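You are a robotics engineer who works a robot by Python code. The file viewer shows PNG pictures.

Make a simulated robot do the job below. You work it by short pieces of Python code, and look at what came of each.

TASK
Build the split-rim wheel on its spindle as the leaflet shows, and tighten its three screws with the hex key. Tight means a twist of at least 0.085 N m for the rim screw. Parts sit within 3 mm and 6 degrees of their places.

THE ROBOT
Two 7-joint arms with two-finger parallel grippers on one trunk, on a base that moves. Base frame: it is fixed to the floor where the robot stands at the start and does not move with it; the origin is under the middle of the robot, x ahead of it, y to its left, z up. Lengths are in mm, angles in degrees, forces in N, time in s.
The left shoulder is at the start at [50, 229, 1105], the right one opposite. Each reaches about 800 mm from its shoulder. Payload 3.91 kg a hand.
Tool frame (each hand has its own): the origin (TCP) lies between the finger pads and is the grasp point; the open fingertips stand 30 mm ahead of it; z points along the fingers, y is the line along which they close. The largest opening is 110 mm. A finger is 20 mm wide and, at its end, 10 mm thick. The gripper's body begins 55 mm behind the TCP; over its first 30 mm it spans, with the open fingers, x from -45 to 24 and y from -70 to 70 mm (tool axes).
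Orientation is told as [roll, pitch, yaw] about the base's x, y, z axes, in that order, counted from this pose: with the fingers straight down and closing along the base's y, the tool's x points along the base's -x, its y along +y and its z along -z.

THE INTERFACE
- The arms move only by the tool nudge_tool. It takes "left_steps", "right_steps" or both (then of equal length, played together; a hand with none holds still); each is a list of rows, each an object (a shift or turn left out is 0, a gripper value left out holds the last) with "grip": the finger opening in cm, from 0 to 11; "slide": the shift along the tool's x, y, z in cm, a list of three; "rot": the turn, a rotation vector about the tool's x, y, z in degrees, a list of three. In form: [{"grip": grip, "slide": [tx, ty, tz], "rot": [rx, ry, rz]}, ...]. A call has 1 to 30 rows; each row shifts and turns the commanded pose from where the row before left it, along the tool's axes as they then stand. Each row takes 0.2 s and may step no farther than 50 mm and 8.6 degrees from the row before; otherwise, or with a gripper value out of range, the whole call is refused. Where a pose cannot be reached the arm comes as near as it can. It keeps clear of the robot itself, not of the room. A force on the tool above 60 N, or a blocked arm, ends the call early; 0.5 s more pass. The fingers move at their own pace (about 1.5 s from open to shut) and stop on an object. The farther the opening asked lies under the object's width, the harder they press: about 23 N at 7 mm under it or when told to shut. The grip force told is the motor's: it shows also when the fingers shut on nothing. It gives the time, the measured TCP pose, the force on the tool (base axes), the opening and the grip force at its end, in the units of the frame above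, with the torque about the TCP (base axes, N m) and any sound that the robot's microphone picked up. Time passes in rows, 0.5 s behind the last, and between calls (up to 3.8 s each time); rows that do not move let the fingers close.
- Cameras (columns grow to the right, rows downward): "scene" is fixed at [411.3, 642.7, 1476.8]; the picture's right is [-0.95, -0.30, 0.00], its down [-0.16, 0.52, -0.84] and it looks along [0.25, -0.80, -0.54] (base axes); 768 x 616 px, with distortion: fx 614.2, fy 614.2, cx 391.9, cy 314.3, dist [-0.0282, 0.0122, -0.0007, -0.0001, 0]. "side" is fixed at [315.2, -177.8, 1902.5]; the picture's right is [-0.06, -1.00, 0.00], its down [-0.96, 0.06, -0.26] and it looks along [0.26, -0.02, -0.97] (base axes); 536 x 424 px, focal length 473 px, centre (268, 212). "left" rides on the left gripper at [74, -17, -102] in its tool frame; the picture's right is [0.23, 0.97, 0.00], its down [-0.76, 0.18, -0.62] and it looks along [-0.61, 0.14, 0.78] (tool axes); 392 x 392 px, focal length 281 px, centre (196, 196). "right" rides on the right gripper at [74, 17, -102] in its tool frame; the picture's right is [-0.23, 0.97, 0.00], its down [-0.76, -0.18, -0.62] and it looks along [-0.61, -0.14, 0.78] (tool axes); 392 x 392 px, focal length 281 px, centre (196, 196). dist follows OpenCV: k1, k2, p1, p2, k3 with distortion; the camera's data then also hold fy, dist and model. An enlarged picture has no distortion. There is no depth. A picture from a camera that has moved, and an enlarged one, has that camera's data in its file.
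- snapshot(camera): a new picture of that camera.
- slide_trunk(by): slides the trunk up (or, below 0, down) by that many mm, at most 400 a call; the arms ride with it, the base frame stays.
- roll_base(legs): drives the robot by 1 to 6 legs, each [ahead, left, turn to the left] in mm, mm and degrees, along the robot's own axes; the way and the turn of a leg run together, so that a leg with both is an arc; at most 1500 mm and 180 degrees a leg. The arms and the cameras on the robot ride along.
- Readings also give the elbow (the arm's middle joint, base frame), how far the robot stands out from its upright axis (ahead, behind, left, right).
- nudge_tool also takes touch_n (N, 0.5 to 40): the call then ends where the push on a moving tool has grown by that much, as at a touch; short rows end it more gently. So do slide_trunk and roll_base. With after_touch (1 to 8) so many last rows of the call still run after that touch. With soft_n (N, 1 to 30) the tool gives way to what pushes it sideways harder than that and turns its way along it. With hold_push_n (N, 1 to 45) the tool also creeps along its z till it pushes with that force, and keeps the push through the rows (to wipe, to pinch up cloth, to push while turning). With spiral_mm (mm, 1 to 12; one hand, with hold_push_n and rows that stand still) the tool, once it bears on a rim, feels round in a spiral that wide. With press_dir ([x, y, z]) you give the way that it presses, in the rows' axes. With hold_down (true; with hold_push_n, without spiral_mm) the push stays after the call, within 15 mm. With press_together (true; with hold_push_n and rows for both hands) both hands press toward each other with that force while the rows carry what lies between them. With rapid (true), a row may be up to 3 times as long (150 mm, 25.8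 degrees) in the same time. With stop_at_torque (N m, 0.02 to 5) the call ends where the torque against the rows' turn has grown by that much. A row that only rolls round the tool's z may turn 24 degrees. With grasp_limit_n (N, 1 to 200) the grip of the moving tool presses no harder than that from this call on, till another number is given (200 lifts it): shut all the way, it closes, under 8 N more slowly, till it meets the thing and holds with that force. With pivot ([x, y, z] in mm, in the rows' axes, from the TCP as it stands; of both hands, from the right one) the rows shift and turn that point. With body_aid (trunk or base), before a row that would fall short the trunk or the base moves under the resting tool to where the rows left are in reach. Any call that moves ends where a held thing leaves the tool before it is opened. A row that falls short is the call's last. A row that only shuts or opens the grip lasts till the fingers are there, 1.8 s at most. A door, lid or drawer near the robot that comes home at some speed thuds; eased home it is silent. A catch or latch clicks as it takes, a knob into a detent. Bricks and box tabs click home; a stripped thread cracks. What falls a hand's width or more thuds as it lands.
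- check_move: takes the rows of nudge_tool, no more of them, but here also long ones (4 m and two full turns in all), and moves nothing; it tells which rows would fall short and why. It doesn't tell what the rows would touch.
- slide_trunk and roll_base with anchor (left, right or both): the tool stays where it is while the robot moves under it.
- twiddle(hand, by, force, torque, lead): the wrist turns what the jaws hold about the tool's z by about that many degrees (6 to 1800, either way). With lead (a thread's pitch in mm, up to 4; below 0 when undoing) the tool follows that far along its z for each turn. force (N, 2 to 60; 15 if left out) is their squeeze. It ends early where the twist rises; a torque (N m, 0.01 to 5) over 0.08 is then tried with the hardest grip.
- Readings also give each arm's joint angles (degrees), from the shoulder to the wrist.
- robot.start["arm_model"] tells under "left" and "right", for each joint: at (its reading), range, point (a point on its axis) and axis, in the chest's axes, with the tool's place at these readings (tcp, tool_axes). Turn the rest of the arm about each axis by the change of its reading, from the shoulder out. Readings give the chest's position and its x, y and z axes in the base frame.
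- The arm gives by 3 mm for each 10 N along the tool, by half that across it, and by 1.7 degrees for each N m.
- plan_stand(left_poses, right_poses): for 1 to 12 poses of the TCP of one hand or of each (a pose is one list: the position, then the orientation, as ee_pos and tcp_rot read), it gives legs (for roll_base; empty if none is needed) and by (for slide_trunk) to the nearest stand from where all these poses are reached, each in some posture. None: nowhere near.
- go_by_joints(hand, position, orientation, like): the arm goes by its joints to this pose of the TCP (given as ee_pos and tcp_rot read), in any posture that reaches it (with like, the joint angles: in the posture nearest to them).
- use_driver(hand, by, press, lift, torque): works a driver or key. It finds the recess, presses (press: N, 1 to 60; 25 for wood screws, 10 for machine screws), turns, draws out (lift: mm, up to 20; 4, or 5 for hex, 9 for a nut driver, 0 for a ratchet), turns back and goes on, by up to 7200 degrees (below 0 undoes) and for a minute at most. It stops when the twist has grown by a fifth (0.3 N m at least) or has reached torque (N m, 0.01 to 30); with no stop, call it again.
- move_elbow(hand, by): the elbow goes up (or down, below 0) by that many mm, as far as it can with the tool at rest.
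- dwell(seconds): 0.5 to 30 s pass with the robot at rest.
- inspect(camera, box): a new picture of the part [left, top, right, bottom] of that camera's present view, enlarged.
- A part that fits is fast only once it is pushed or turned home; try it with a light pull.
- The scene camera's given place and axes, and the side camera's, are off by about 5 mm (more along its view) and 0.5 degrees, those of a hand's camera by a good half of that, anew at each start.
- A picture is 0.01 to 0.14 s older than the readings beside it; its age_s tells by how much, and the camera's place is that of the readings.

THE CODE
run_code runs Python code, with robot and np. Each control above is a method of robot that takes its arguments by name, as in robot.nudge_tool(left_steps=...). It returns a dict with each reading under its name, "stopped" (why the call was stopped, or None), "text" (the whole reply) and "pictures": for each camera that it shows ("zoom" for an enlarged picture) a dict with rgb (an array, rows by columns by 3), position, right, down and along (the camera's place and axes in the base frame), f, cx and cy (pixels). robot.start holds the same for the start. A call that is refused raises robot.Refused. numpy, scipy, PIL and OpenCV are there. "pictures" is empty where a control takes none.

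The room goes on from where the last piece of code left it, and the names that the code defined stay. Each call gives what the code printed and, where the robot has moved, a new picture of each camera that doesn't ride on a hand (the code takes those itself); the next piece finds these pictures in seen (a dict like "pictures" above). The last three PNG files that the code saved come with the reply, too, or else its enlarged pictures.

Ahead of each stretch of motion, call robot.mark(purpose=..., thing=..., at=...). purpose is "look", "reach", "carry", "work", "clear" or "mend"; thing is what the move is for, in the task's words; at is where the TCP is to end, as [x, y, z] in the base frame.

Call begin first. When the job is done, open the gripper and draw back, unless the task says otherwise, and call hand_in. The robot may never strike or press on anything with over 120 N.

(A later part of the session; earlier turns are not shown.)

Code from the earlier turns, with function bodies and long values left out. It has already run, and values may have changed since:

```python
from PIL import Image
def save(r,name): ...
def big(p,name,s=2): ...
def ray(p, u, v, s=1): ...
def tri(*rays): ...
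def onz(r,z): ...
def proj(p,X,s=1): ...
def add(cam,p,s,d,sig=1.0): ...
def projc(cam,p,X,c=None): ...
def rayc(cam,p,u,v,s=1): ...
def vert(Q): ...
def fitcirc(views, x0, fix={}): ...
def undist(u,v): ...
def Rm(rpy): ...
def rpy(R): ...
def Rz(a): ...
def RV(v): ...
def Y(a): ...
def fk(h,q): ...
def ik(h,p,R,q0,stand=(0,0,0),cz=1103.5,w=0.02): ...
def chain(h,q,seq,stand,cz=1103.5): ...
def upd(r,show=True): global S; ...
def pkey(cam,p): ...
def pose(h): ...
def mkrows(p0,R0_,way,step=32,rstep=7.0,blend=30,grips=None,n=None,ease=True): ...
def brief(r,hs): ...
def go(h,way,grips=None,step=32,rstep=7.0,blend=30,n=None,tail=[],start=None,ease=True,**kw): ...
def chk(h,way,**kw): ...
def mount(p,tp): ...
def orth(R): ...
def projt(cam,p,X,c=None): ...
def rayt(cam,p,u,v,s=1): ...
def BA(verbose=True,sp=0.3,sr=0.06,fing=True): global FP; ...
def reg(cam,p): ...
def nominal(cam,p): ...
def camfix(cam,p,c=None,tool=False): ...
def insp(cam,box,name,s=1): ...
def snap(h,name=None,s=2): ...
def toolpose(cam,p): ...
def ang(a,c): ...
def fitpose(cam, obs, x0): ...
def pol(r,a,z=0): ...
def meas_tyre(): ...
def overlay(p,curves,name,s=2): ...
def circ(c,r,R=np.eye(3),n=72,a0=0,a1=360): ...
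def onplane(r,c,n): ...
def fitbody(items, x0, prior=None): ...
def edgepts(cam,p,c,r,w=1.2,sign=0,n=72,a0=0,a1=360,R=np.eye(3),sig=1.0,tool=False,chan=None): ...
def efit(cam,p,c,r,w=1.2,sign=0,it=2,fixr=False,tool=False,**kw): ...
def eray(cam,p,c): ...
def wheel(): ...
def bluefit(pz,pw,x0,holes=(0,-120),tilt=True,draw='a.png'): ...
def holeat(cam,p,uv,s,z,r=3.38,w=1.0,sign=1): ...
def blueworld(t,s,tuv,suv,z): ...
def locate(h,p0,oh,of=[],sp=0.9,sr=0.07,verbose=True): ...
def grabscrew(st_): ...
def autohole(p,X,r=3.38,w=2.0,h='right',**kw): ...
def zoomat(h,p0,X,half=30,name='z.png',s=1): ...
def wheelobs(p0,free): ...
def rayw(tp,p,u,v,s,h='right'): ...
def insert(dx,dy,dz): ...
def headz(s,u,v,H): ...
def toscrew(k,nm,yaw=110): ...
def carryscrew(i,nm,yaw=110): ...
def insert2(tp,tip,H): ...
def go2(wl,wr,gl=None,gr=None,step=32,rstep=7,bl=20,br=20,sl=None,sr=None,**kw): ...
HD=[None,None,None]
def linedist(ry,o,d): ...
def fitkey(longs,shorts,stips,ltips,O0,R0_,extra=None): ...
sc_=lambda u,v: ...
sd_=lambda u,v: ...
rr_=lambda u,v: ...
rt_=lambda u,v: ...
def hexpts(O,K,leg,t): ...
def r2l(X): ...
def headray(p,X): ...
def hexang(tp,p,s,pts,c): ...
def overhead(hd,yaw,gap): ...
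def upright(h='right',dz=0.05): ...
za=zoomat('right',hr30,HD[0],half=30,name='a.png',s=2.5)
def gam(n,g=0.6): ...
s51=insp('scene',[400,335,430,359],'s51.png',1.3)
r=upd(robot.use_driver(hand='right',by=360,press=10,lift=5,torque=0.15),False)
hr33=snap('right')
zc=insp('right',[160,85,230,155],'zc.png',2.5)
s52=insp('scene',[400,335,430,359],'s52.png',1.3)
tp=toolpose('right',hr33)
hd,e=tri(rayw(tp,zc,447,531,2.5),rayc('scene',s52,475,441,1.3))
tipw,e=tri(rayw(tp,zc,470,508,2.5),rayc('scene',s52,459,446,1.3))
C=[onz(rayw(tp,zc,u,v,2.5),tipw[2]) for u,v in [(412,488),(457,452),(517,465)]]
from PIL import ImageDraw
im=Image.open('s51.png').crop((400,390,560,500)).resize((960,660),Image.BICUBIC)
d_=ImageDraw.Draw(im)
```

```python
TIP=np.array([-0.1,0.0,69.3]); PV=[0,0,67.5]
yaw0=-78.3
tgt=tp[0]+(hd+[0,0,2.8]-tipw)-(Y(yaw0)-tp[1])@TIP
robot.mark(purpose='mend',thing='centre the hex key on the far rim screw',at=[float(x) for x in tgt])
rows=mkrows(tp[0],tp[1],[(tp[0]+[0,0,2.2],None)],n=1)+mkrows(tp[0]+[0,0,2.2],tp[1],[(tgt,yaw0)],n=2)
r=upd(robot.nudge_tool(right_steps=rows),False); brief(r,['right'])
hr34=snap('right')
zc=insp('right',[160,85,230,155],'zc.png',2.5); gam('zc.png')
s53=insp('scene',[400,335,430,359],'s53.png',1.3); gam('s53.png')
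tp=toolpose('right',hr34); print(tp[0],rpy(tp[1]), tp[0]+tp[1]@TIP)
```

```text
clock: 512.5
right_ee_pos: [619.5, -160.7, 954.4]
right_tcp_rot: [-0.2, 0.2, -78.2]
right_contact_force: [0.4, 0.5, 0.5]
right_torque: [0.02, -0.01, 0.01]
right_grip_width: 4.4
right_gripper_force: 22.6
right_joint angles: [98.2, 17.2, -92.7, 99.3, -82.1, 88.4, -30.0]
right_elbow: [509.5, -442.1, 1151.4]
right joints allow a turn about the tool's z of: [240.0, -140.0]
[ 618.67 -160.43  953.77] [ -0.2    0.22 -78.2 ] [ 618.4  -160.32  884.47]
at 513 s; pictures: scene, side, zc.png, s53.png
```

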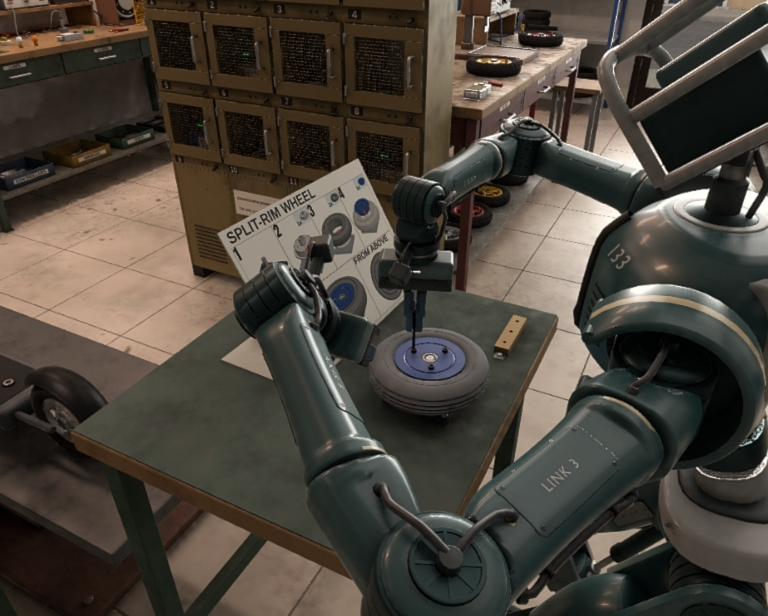

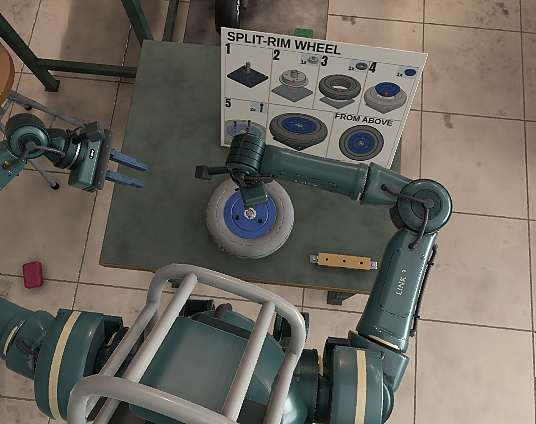

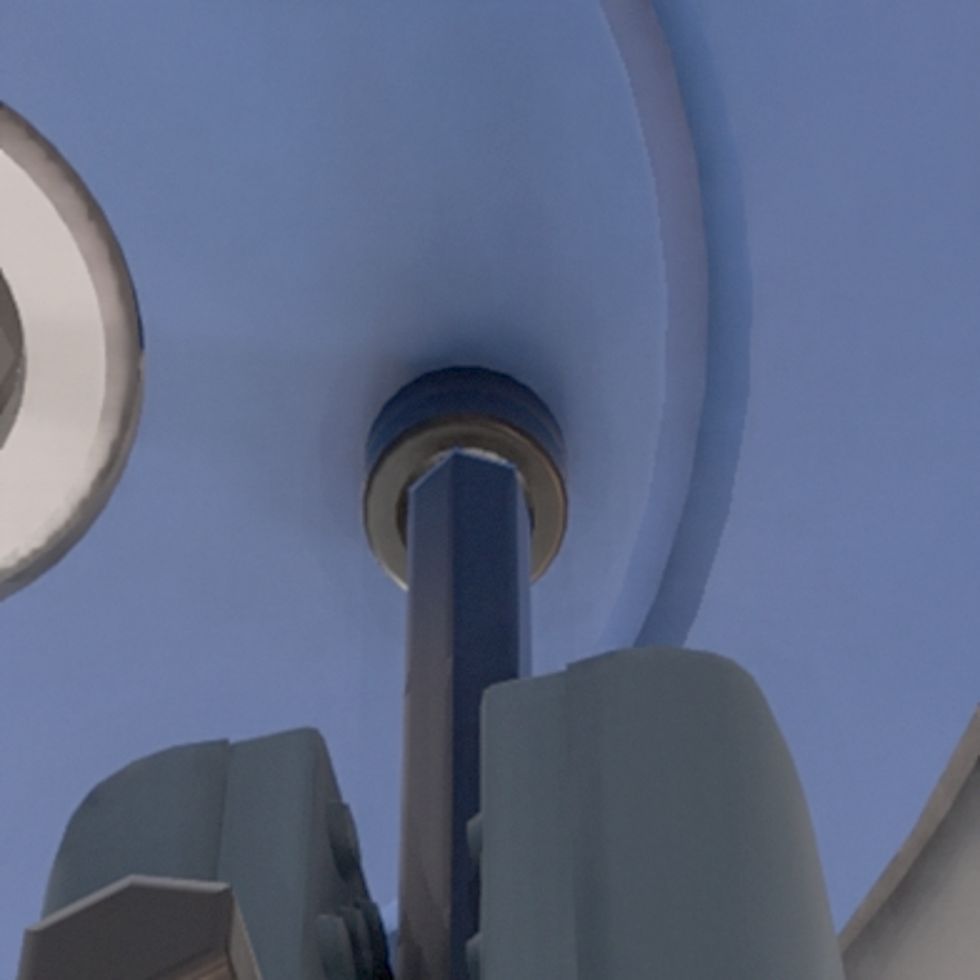

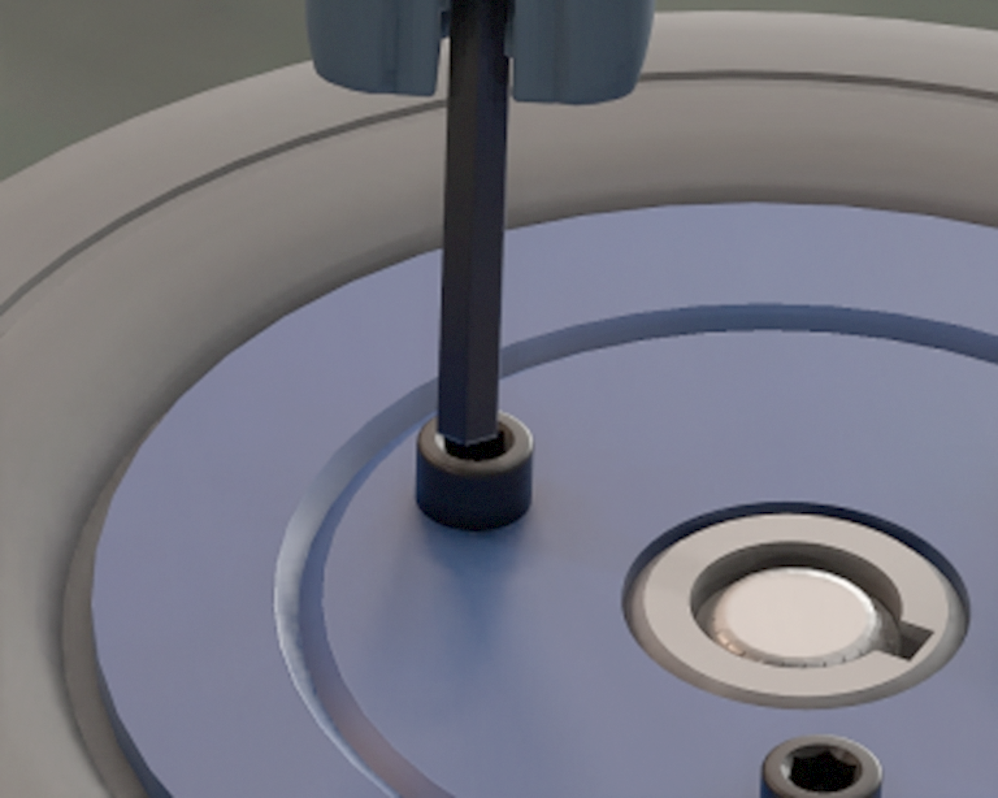

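```python
hd,e=tri(rayw(tp,zc,465,511,2.5),rayc('scene',s53,475,441,1.3)); print('head',hd,e)
tipw,e=tri(rayw(tp,zc,470,508,2.5),rayc('scene',s53,468,425.5,1.3)); print('tip',tipw,e,'rel',tipw-hd,'tool',tp[1].T@(tipw-tp[0]))
```

```text
head [ 618.04 -161.73  882.08] [0.11327648764636843, 0.11327648764639463]
tip [ 618.35 -160.54  884.42] [0.08842682543398221, 0.0884268254341754] rel [0.31 1.18 2.33] tool [-0.31 -0.09 69.36]
at 513 s; pictures: none, as the robot has not moved
```

```python
robot.mark(purpose='work',thing='set the hex key into the far rim screw',at=[618.2,-161.5,947.5])
d=tp[1].T@np.array([-0.3,-1.0,-0.6])/10
rows=[{'slide':[float(x) for x in d]}]+[{'slide':[0,0,0.12]}]*7
r=upd(robot.nudge_tool(right_steps=rows,touch_n=5),False); print(r['stopped']); brief(r,['right'])
hr35=snap('right')
zc=insp('right',[160,85,230,155],'zc.png',2.5); gam('zc.png')
s54=insp('scene',[400,335,430,359],'s54.png',1.3); gam('s54.png')
tp=toolpose('right',hr35); print(tp[0],rpy(tp[1]), tp[0]+tp[1]@TIP)
```

```text
stopped in row 8 (right hand): the force on the tool changed by as much as was asked; the commanded pose now lies on the row's line, as far along as the tool got
STOPPED stopped in row 8 (right hand): the force on the tool changed by as much as was asked; the commanded pose now lies on the row's line, as far along as the tool got
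clock: 514.5
right_ee_pos: [618.8, -161.8, 951.9]
right_tcp_rot: [-0.1, 0.2, -78.0]
right_contact_force: [-1.0, -0.5, 0.3]
right_torque: [0.01, 0.02, 0.0]
right_grip_width: 4.4
right_gripper_force: 22.8
right_joint angles: [97.8, 17.5, -92.9, 99.7, -82.6, 88.1, -30.0]
right_elbow: [508.1, -441.3, 1148.8]
right joints allow a turn about the tool's z of: [230.0, -140.0]
stopped in row 8 (right hand): the force on the tool changed by as much as was asked; the commanded pose now lies on the row's line, as far along as the tool got
[ 617.93 -161.31  951.13] [ -0.18   0.18 -78.02] [ 617.69 -161.24  881.83]
at 515 s; pictures: scene, side, zc.png, s54.png
```

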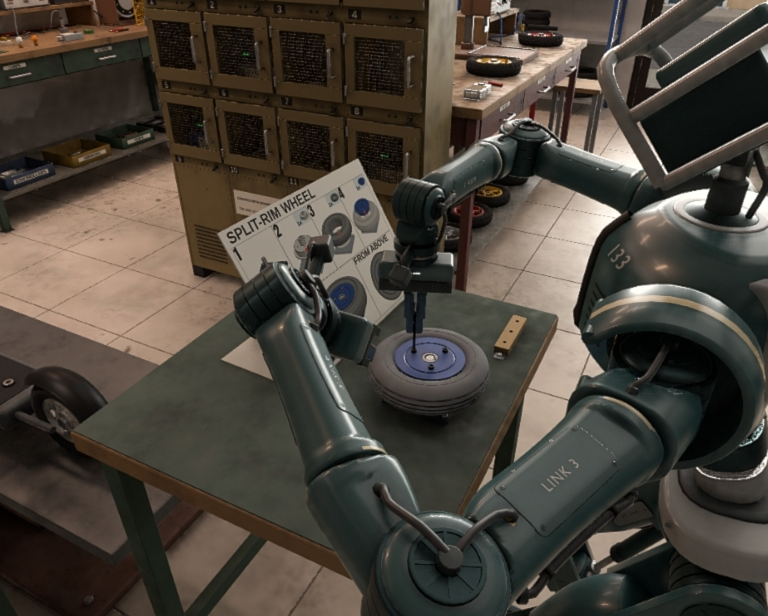

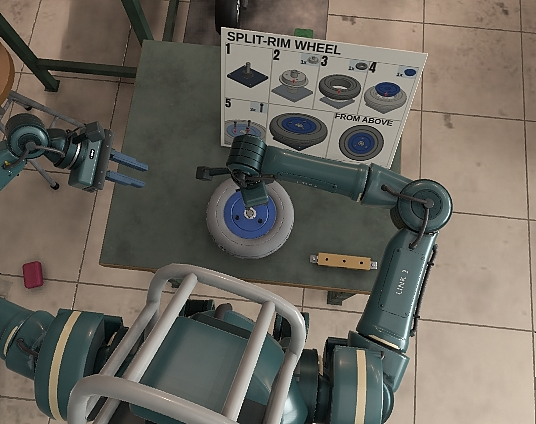

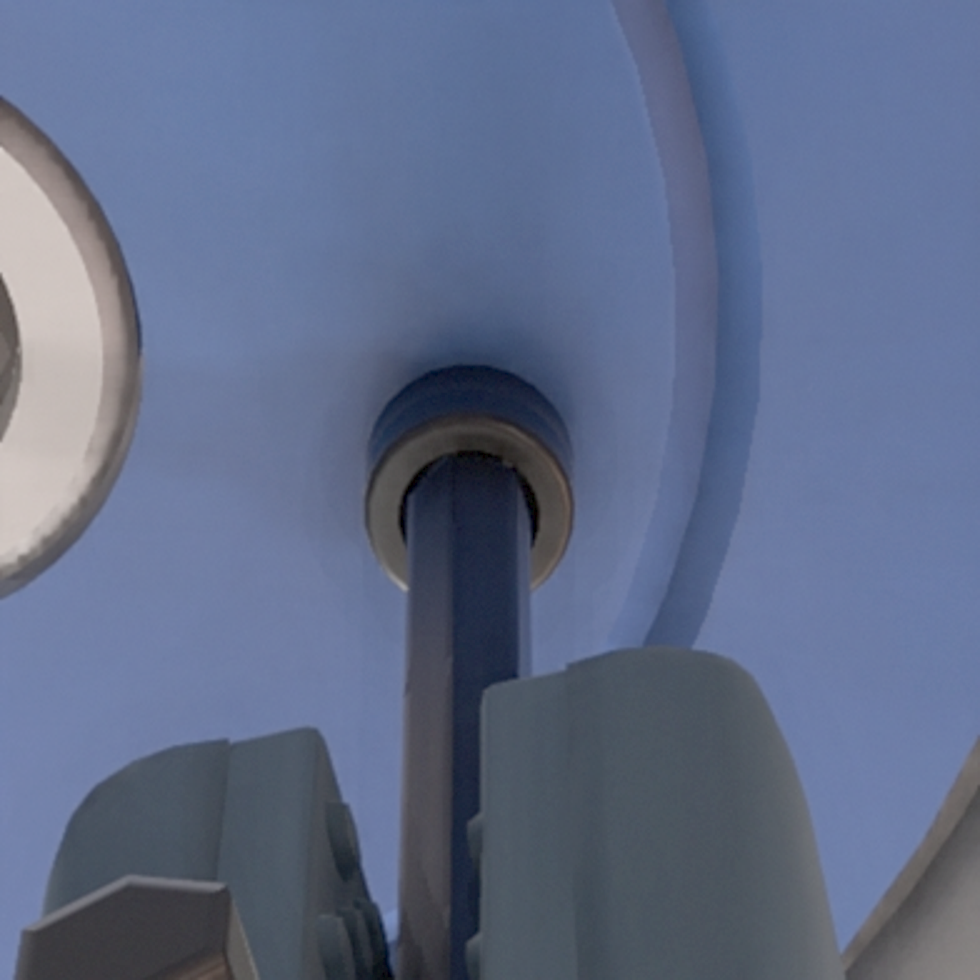

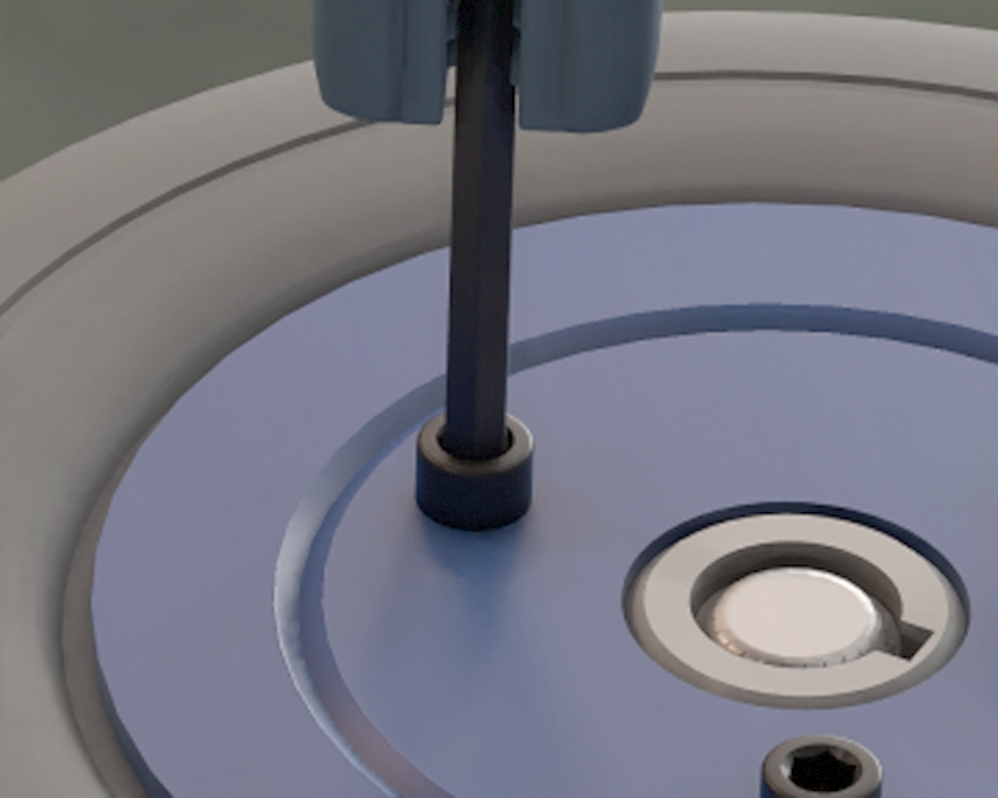

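```python
rows=[{'slide':[0,0,0]}]*2+[{'rot':[0,0,1.5]}]*3+[{'rot':[0,0,-1.5]}]*6+[{'rot':[0,0,1.5]}]*3+[{'slide':[0,0,0]}]*2
r=upd(robot.nudge_tool(right_steps=rows,hold_push_n=8,pivot=PV),False); print(r['stopped']); brief(r,['right'])
hr36=snap('right')
zc=insp('right',[160,85,230,155],'zc.png',2.5); gam('zc.png')
s55=insp('scene',[400,335,430,359],'s55.png',1.3); gam('s55.png')
tp=toolpose('right',hr36); print(tp[0],rpy(tp[1]), tp[0]+tp[1]@TIP)
```

```text
None
clock: 518.0
right_ee_pos: [618.0, -163.5, 947.7]
right_tcp_rot: [0.5, 0.3, -78.1]
right_contact_force: [1.4, 0.5, 7.1]
right_mean force: [0.8, 0.13, 8.01]
right_torque: [-0.01, -0.03, 0.02]
right_grip_width: 4.4
right_gripper_force: 22.9
right_joint angles: [97.4, 17.8, -92.9, 100.3, -83.3, 87.7, -29.5]
right_elbow: [506.5, -441.7, 1145.4]
right joints allow a turn about the tool's z of: [200.0, -140.0]
[ 617.6  -162.6   947.75] [  0.44   0.26 -78.22] [ 618.08 -162.28  878.46]
at 518 s; pictures: scene, side, zc.png, s55.png
```

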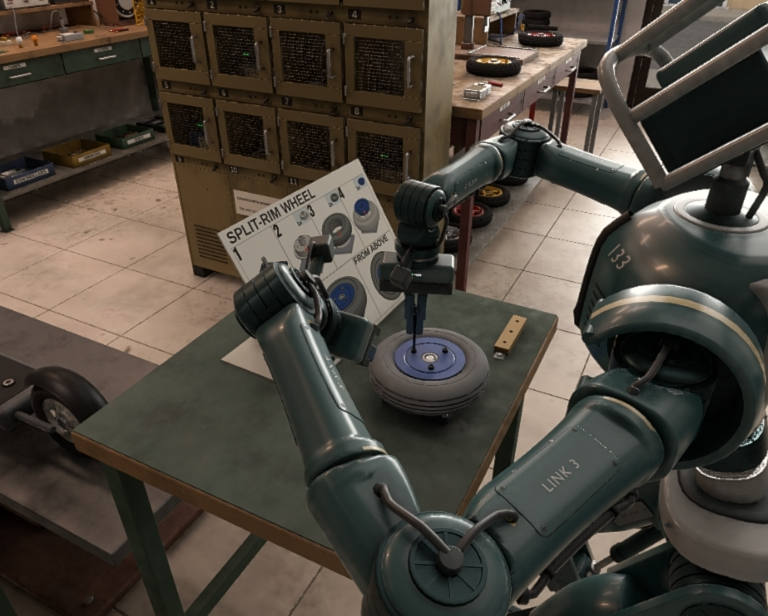

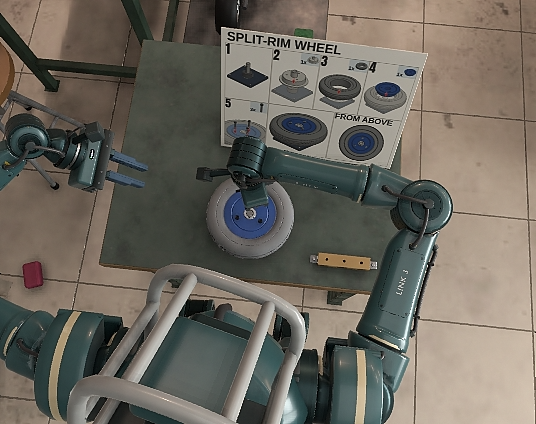

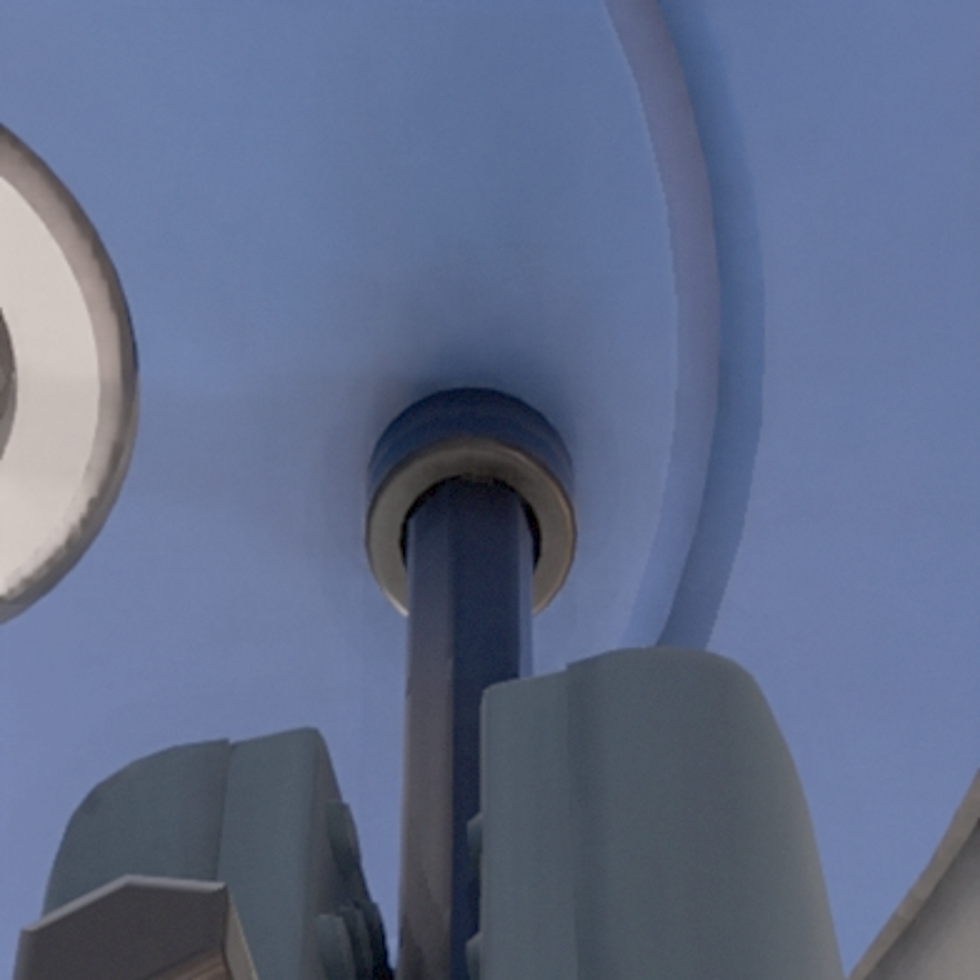

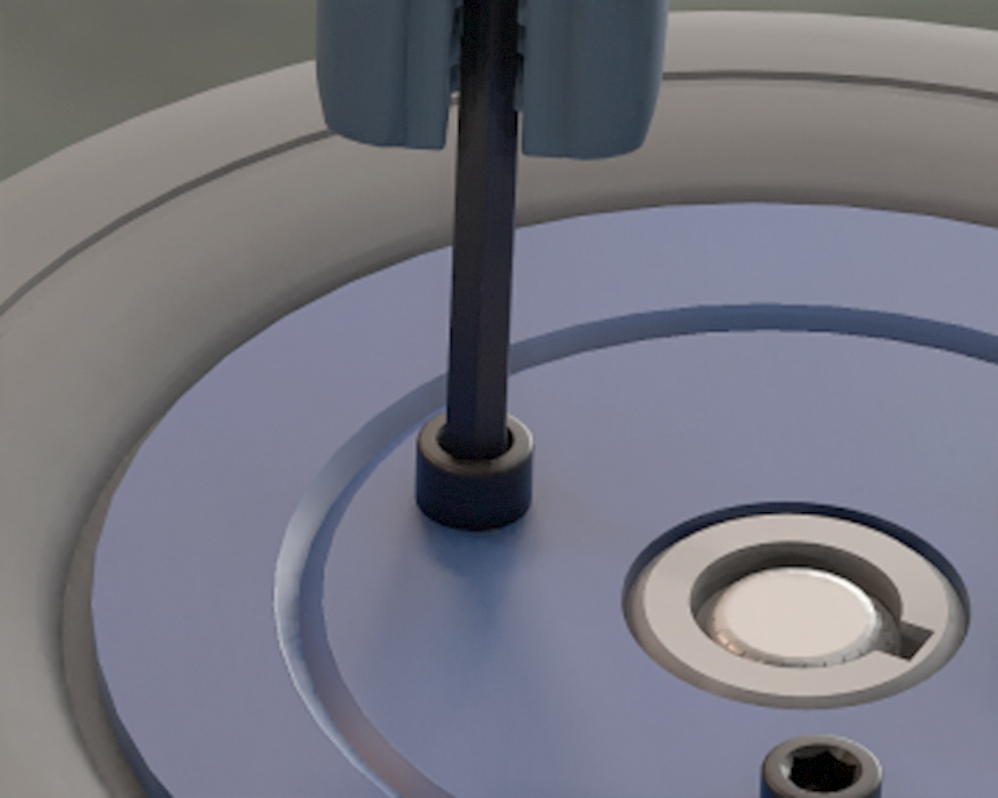

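```python
robot.mark(purpose='work',thing='tighten the far rim screw with the hex key',at=[618.0,-162.5,947.7])
r=upd(robot.nudge_tool(right_steps=[{'rot':[0,0,2.0]}]*30,pivot=PV,stop_at_torque=0.14),False); print(r['stopped']); brief(r,['right'])
hr37=snap('right','hr37.png',2.5)
zc=insp('right',[160,85,230,155],'zc.png',2.5); gam('zc.png')
s56=insp('scene',[385,310,475,382],'s56.png',1.5); gam('s56.png')
tp=toolpose('right',hr37); print(tp[0],rpy(tp[1]), tp[0]+tp[1]@TIP)
```

```text
stopped in row 9 (right hand): the torque grew by the amount asked; the commanded pose is now the measured one
STOPPED stopped in row 9 (right hand): the torque grew by the amount asked; the commanded pose is now the measured one
clock: 521.9
right_ee_pos: [618.5, -163.5, 947.7]
right_tcp_rot: [0.2, -0.3, -94.3]
right_contact_force: [-0.7, 0.3, -0.3]
right_torque: [-0.01, 0.02, 0.12]
right_grip_width: 4.4
right_gripper_force: 23.0
right_joint angles: [97.9, 17.3, -93.4, 99.8, -82.9, 87.9, -13.5]
right_elbow: [504.9, -440.2, 1147.7]
right joints allow a turn about the tool's z of: [190.0, -150.0]
stopped in row 9 (right hand): the torque grew by the amount asked; the commanded pose is now the measured one
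[ 617.84 -162.26  947.45] [  0.12  -0.23 -94.28] [ 617.95 -162.65  878.15]
at 522 s; pictures: scene, side, hr37.png, zc.png, s56.png
```

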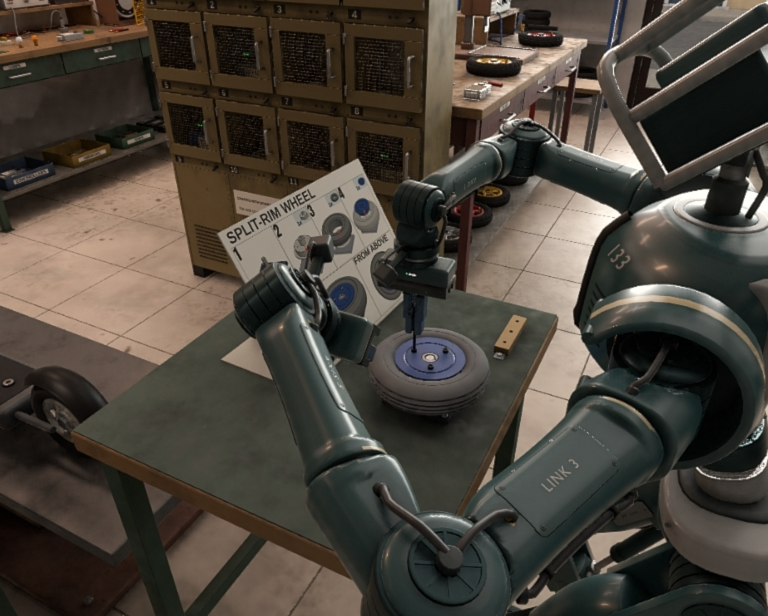

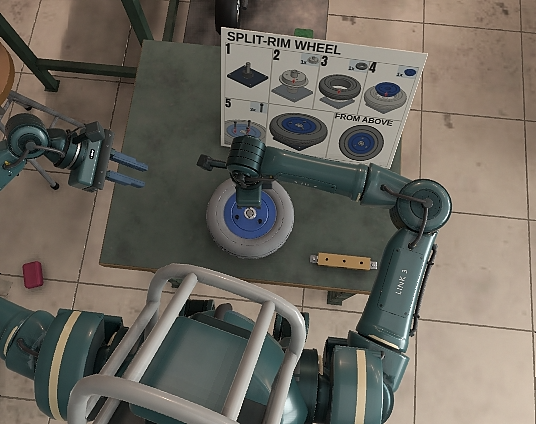

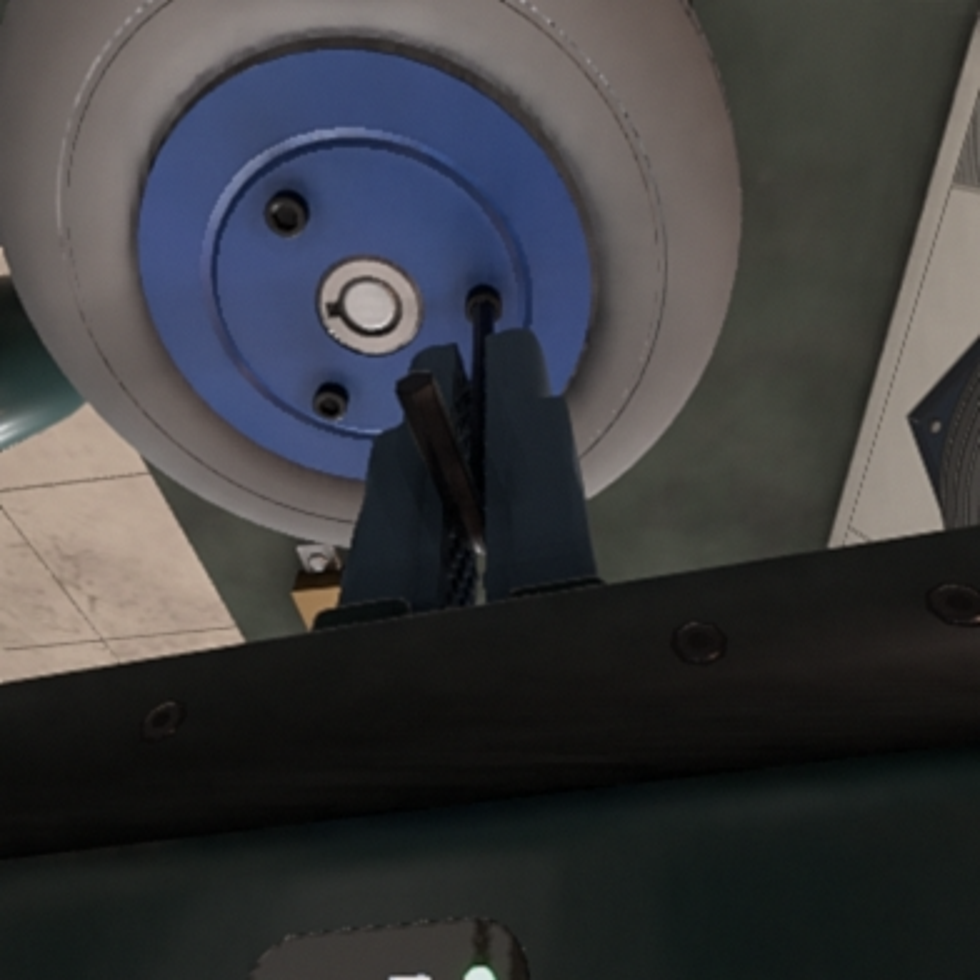

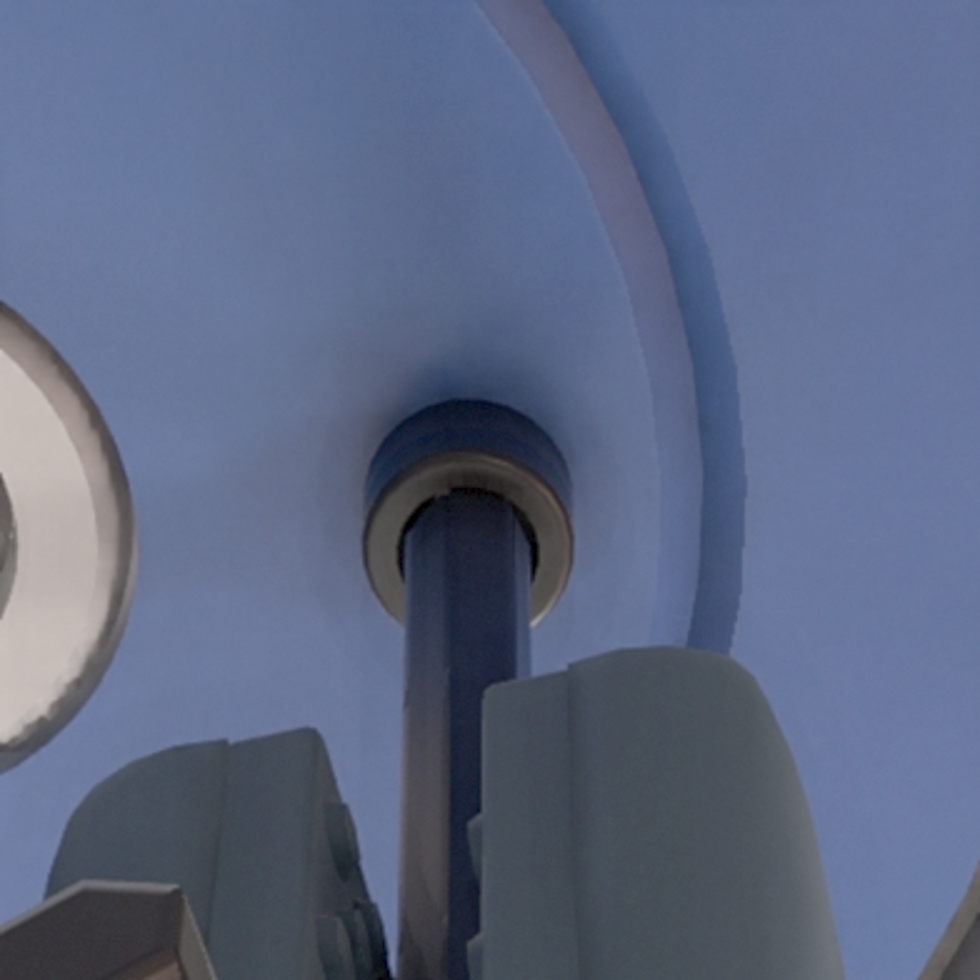

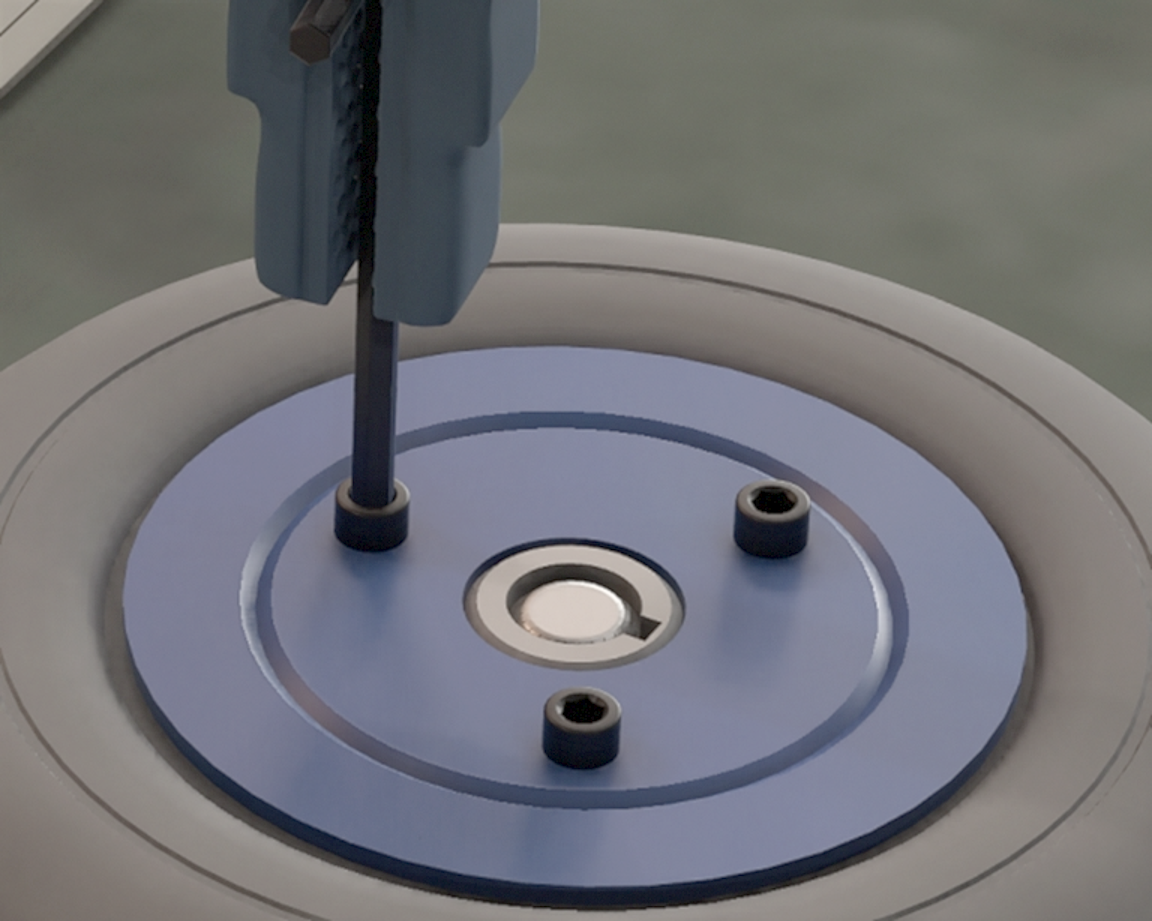

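```python
for i in range(5):
    q=robot.snapshot(camera='right'); print(q.get('right_torque'),end=' ')
print()
zb2=zoomat('right',hr37,HD[2],30,'zb2.png',2.5); gam('zb2.png')
za2=zoomat('right',hr37,HD[1],30,'za2.png',2.5); gam('za2.png')
s57=insp('scene',[425,335,455,359],'s57.png',1.3); gam('s57.png')
```

```text
None None None None None
at 522 s; pictures: zb2.png, za2.png, s57.png
```

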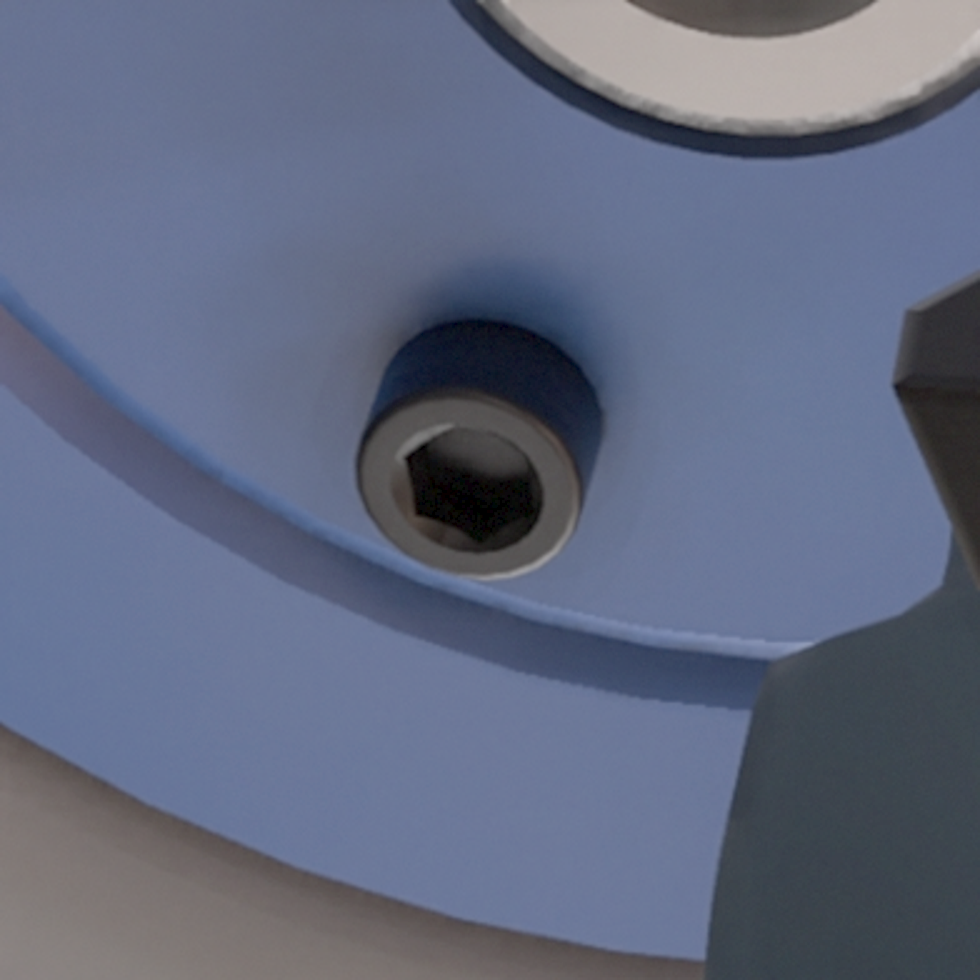

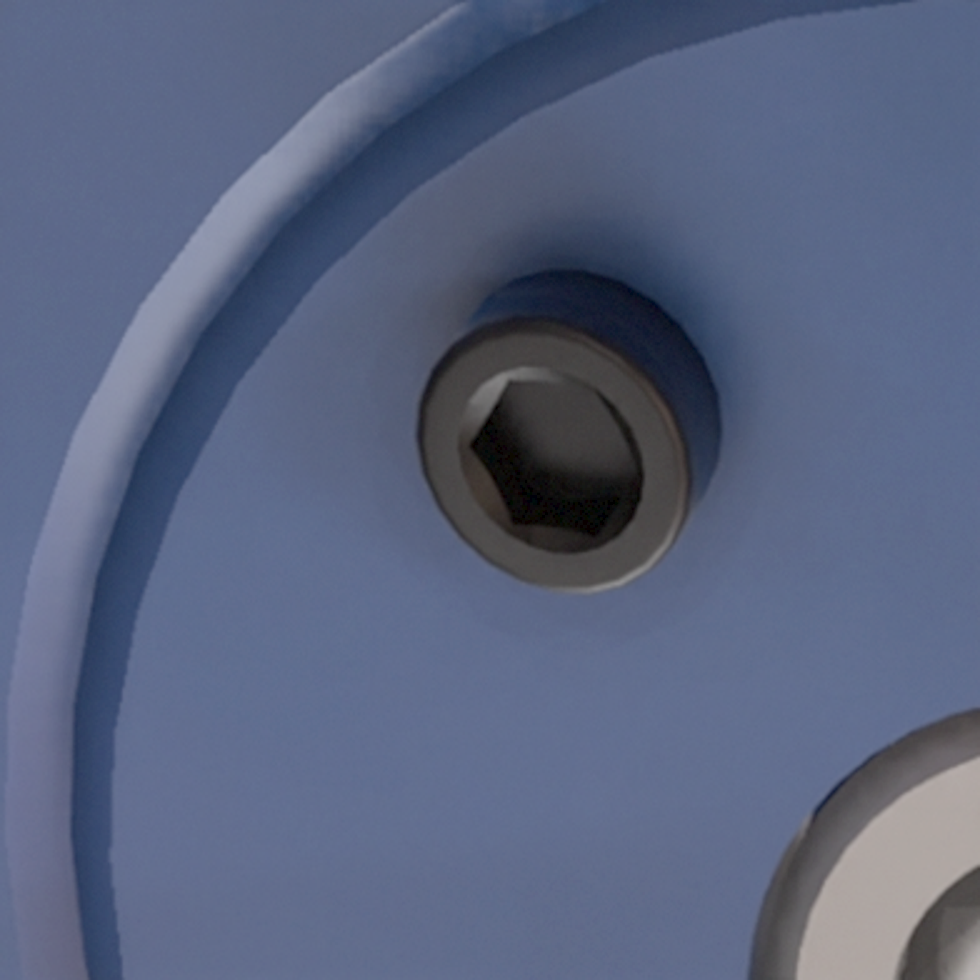

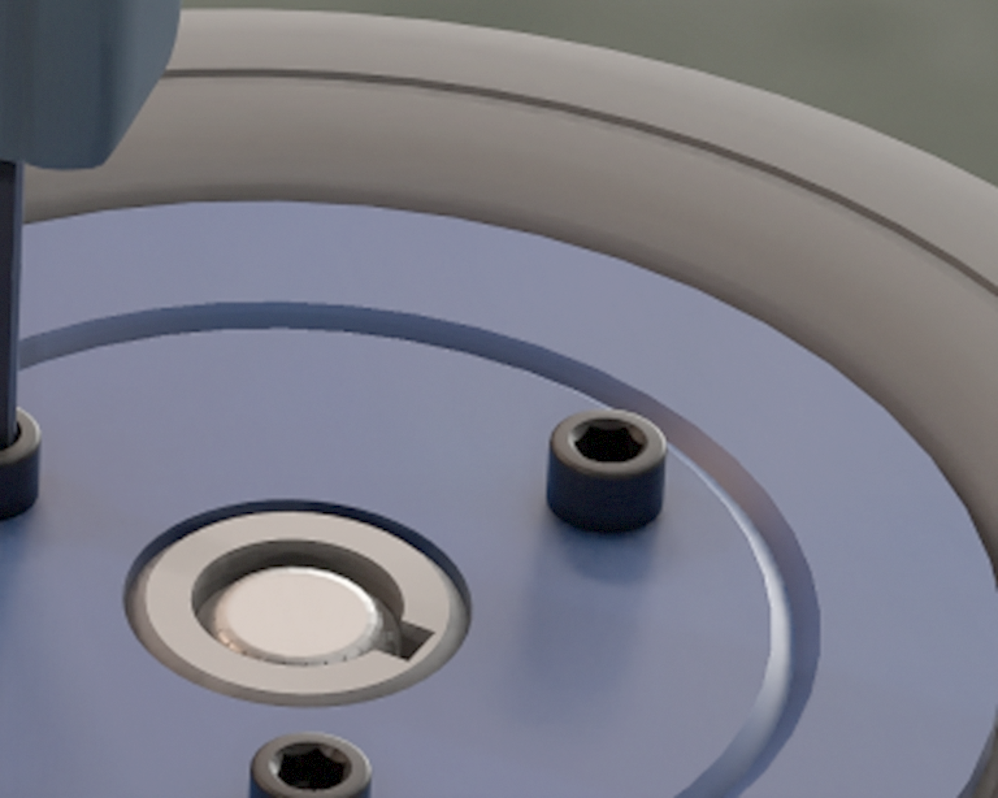

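```python
hd,e=tri(rayw(tp,zb2,468,486,2.5),rayc('scene',s57,608,443,1.3)); print('head',hd,e)
a2=hexang(tp,zb2,2.5,[(406,459),(417,515),(481,539),(455,428)],hd); print(a2)
a2=(a2+15.4)/2 if abs(a2-15.4)<5 else 15.4
HD[2]=np.array([hd[0],hd[1],882.4]); yaw2=a2-180
tgt=overhead(HD[2],yaw2,3.0); print(tgt,yaw2)
robot.mark(purpose='carry',thing='hex key to the near-right rim screw',at=[float(x) for x in tgt])
pa,Ra=tp; Rb=Y(-91.5)
rows=mkrows(pa,Ra,[(pa+[0,0,0.3],Rb)],n=1)+mkrows(pa+[0,0,0.3],Rb,[(pa+[0,0,9],None)],n=2,ease=False)
rows+=mkrows(pa+[0,0,9],Rb,[(pa+[-4,-1,16],Y(-98)),(tgt+[5,2,7],yaw2+5),(tgt,yaw2)],step=32,rstep=7.6,blend=8)
print(len(rows),max(np.linalg.norm(x['rot']) for x in rows),sum(x['rot'][2] for x in rows)); print(np.round(mkrows.pts,1))
assert abs(sum(x['rot'][2] for x in rows)-70)<6
r=upd(robot.nudge_tool(right_steps=rows),False); brief(r,['right'])
hr38=snap('right')
zc=insp('right',[160,85,230,155],'zc.png',2.5); gam('zc.png')
s58=insp('scene',[425,335,455,359],'s58.png',1.3); gam('s58.png')
tp=toolpose('right',hr38); print(tp[0],rpy(tp[1]), tp[0]+tp[1]@TIP)
```

```text
head [ 567.65 -177.22  882.19] [0.10029320611498611, 0.10029320611504522]
corner angles [20.  17.1 13.2 18.5]
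17.199031235938445
[ 567.74 -177.19  954.7 ] -163.70048438203077
14 7.602409002837531 69.41776246440244
[[ 615.7 -162.8  960.1]
 [ 610.8 -164.1  963.3]
 [ 605.6 -165.6  963.1]
 [ 600.5 -167.1  962.9]
 [ 595.3 -168.6  962.7]
 [ 590.2 -170.1  962.4]
 [ 585.  -171.6  962.2]
 [ 579.9 -173.1  962. ]
 [ 574.8 -174.6  961.8]
 [ 570.  -176.3  957.9]
 [ 567.7 -177.2  954.7]]
clock: 525.1
right_ee_pos: [567.3, -177.1, 954.4]
right_tcp_rot: [0.1, 0.2, -163.8]
right_contact_force: [0.2, -0.3, -0.3]
right_torque: [-0.01, -0.03, 0.0]
right_grip_width: 4.4
right_gripper_force: 23.2
right_joint angles: [102.2, 22.7, -95.7, 112.5, -80.1, 84.8, 62.7]
right_elbow: [491.9, -468.4, 1169.8]
right joints allow a turn about the tool's z of: [110.0, -230.0]
[ 567.27 -176.32  953.9 ] [   0.05    0.14 -163.82] [ 567.35 -176.36  884.6 ]
at 525 s; pictures: scene, side, zc.png, s58.png
```

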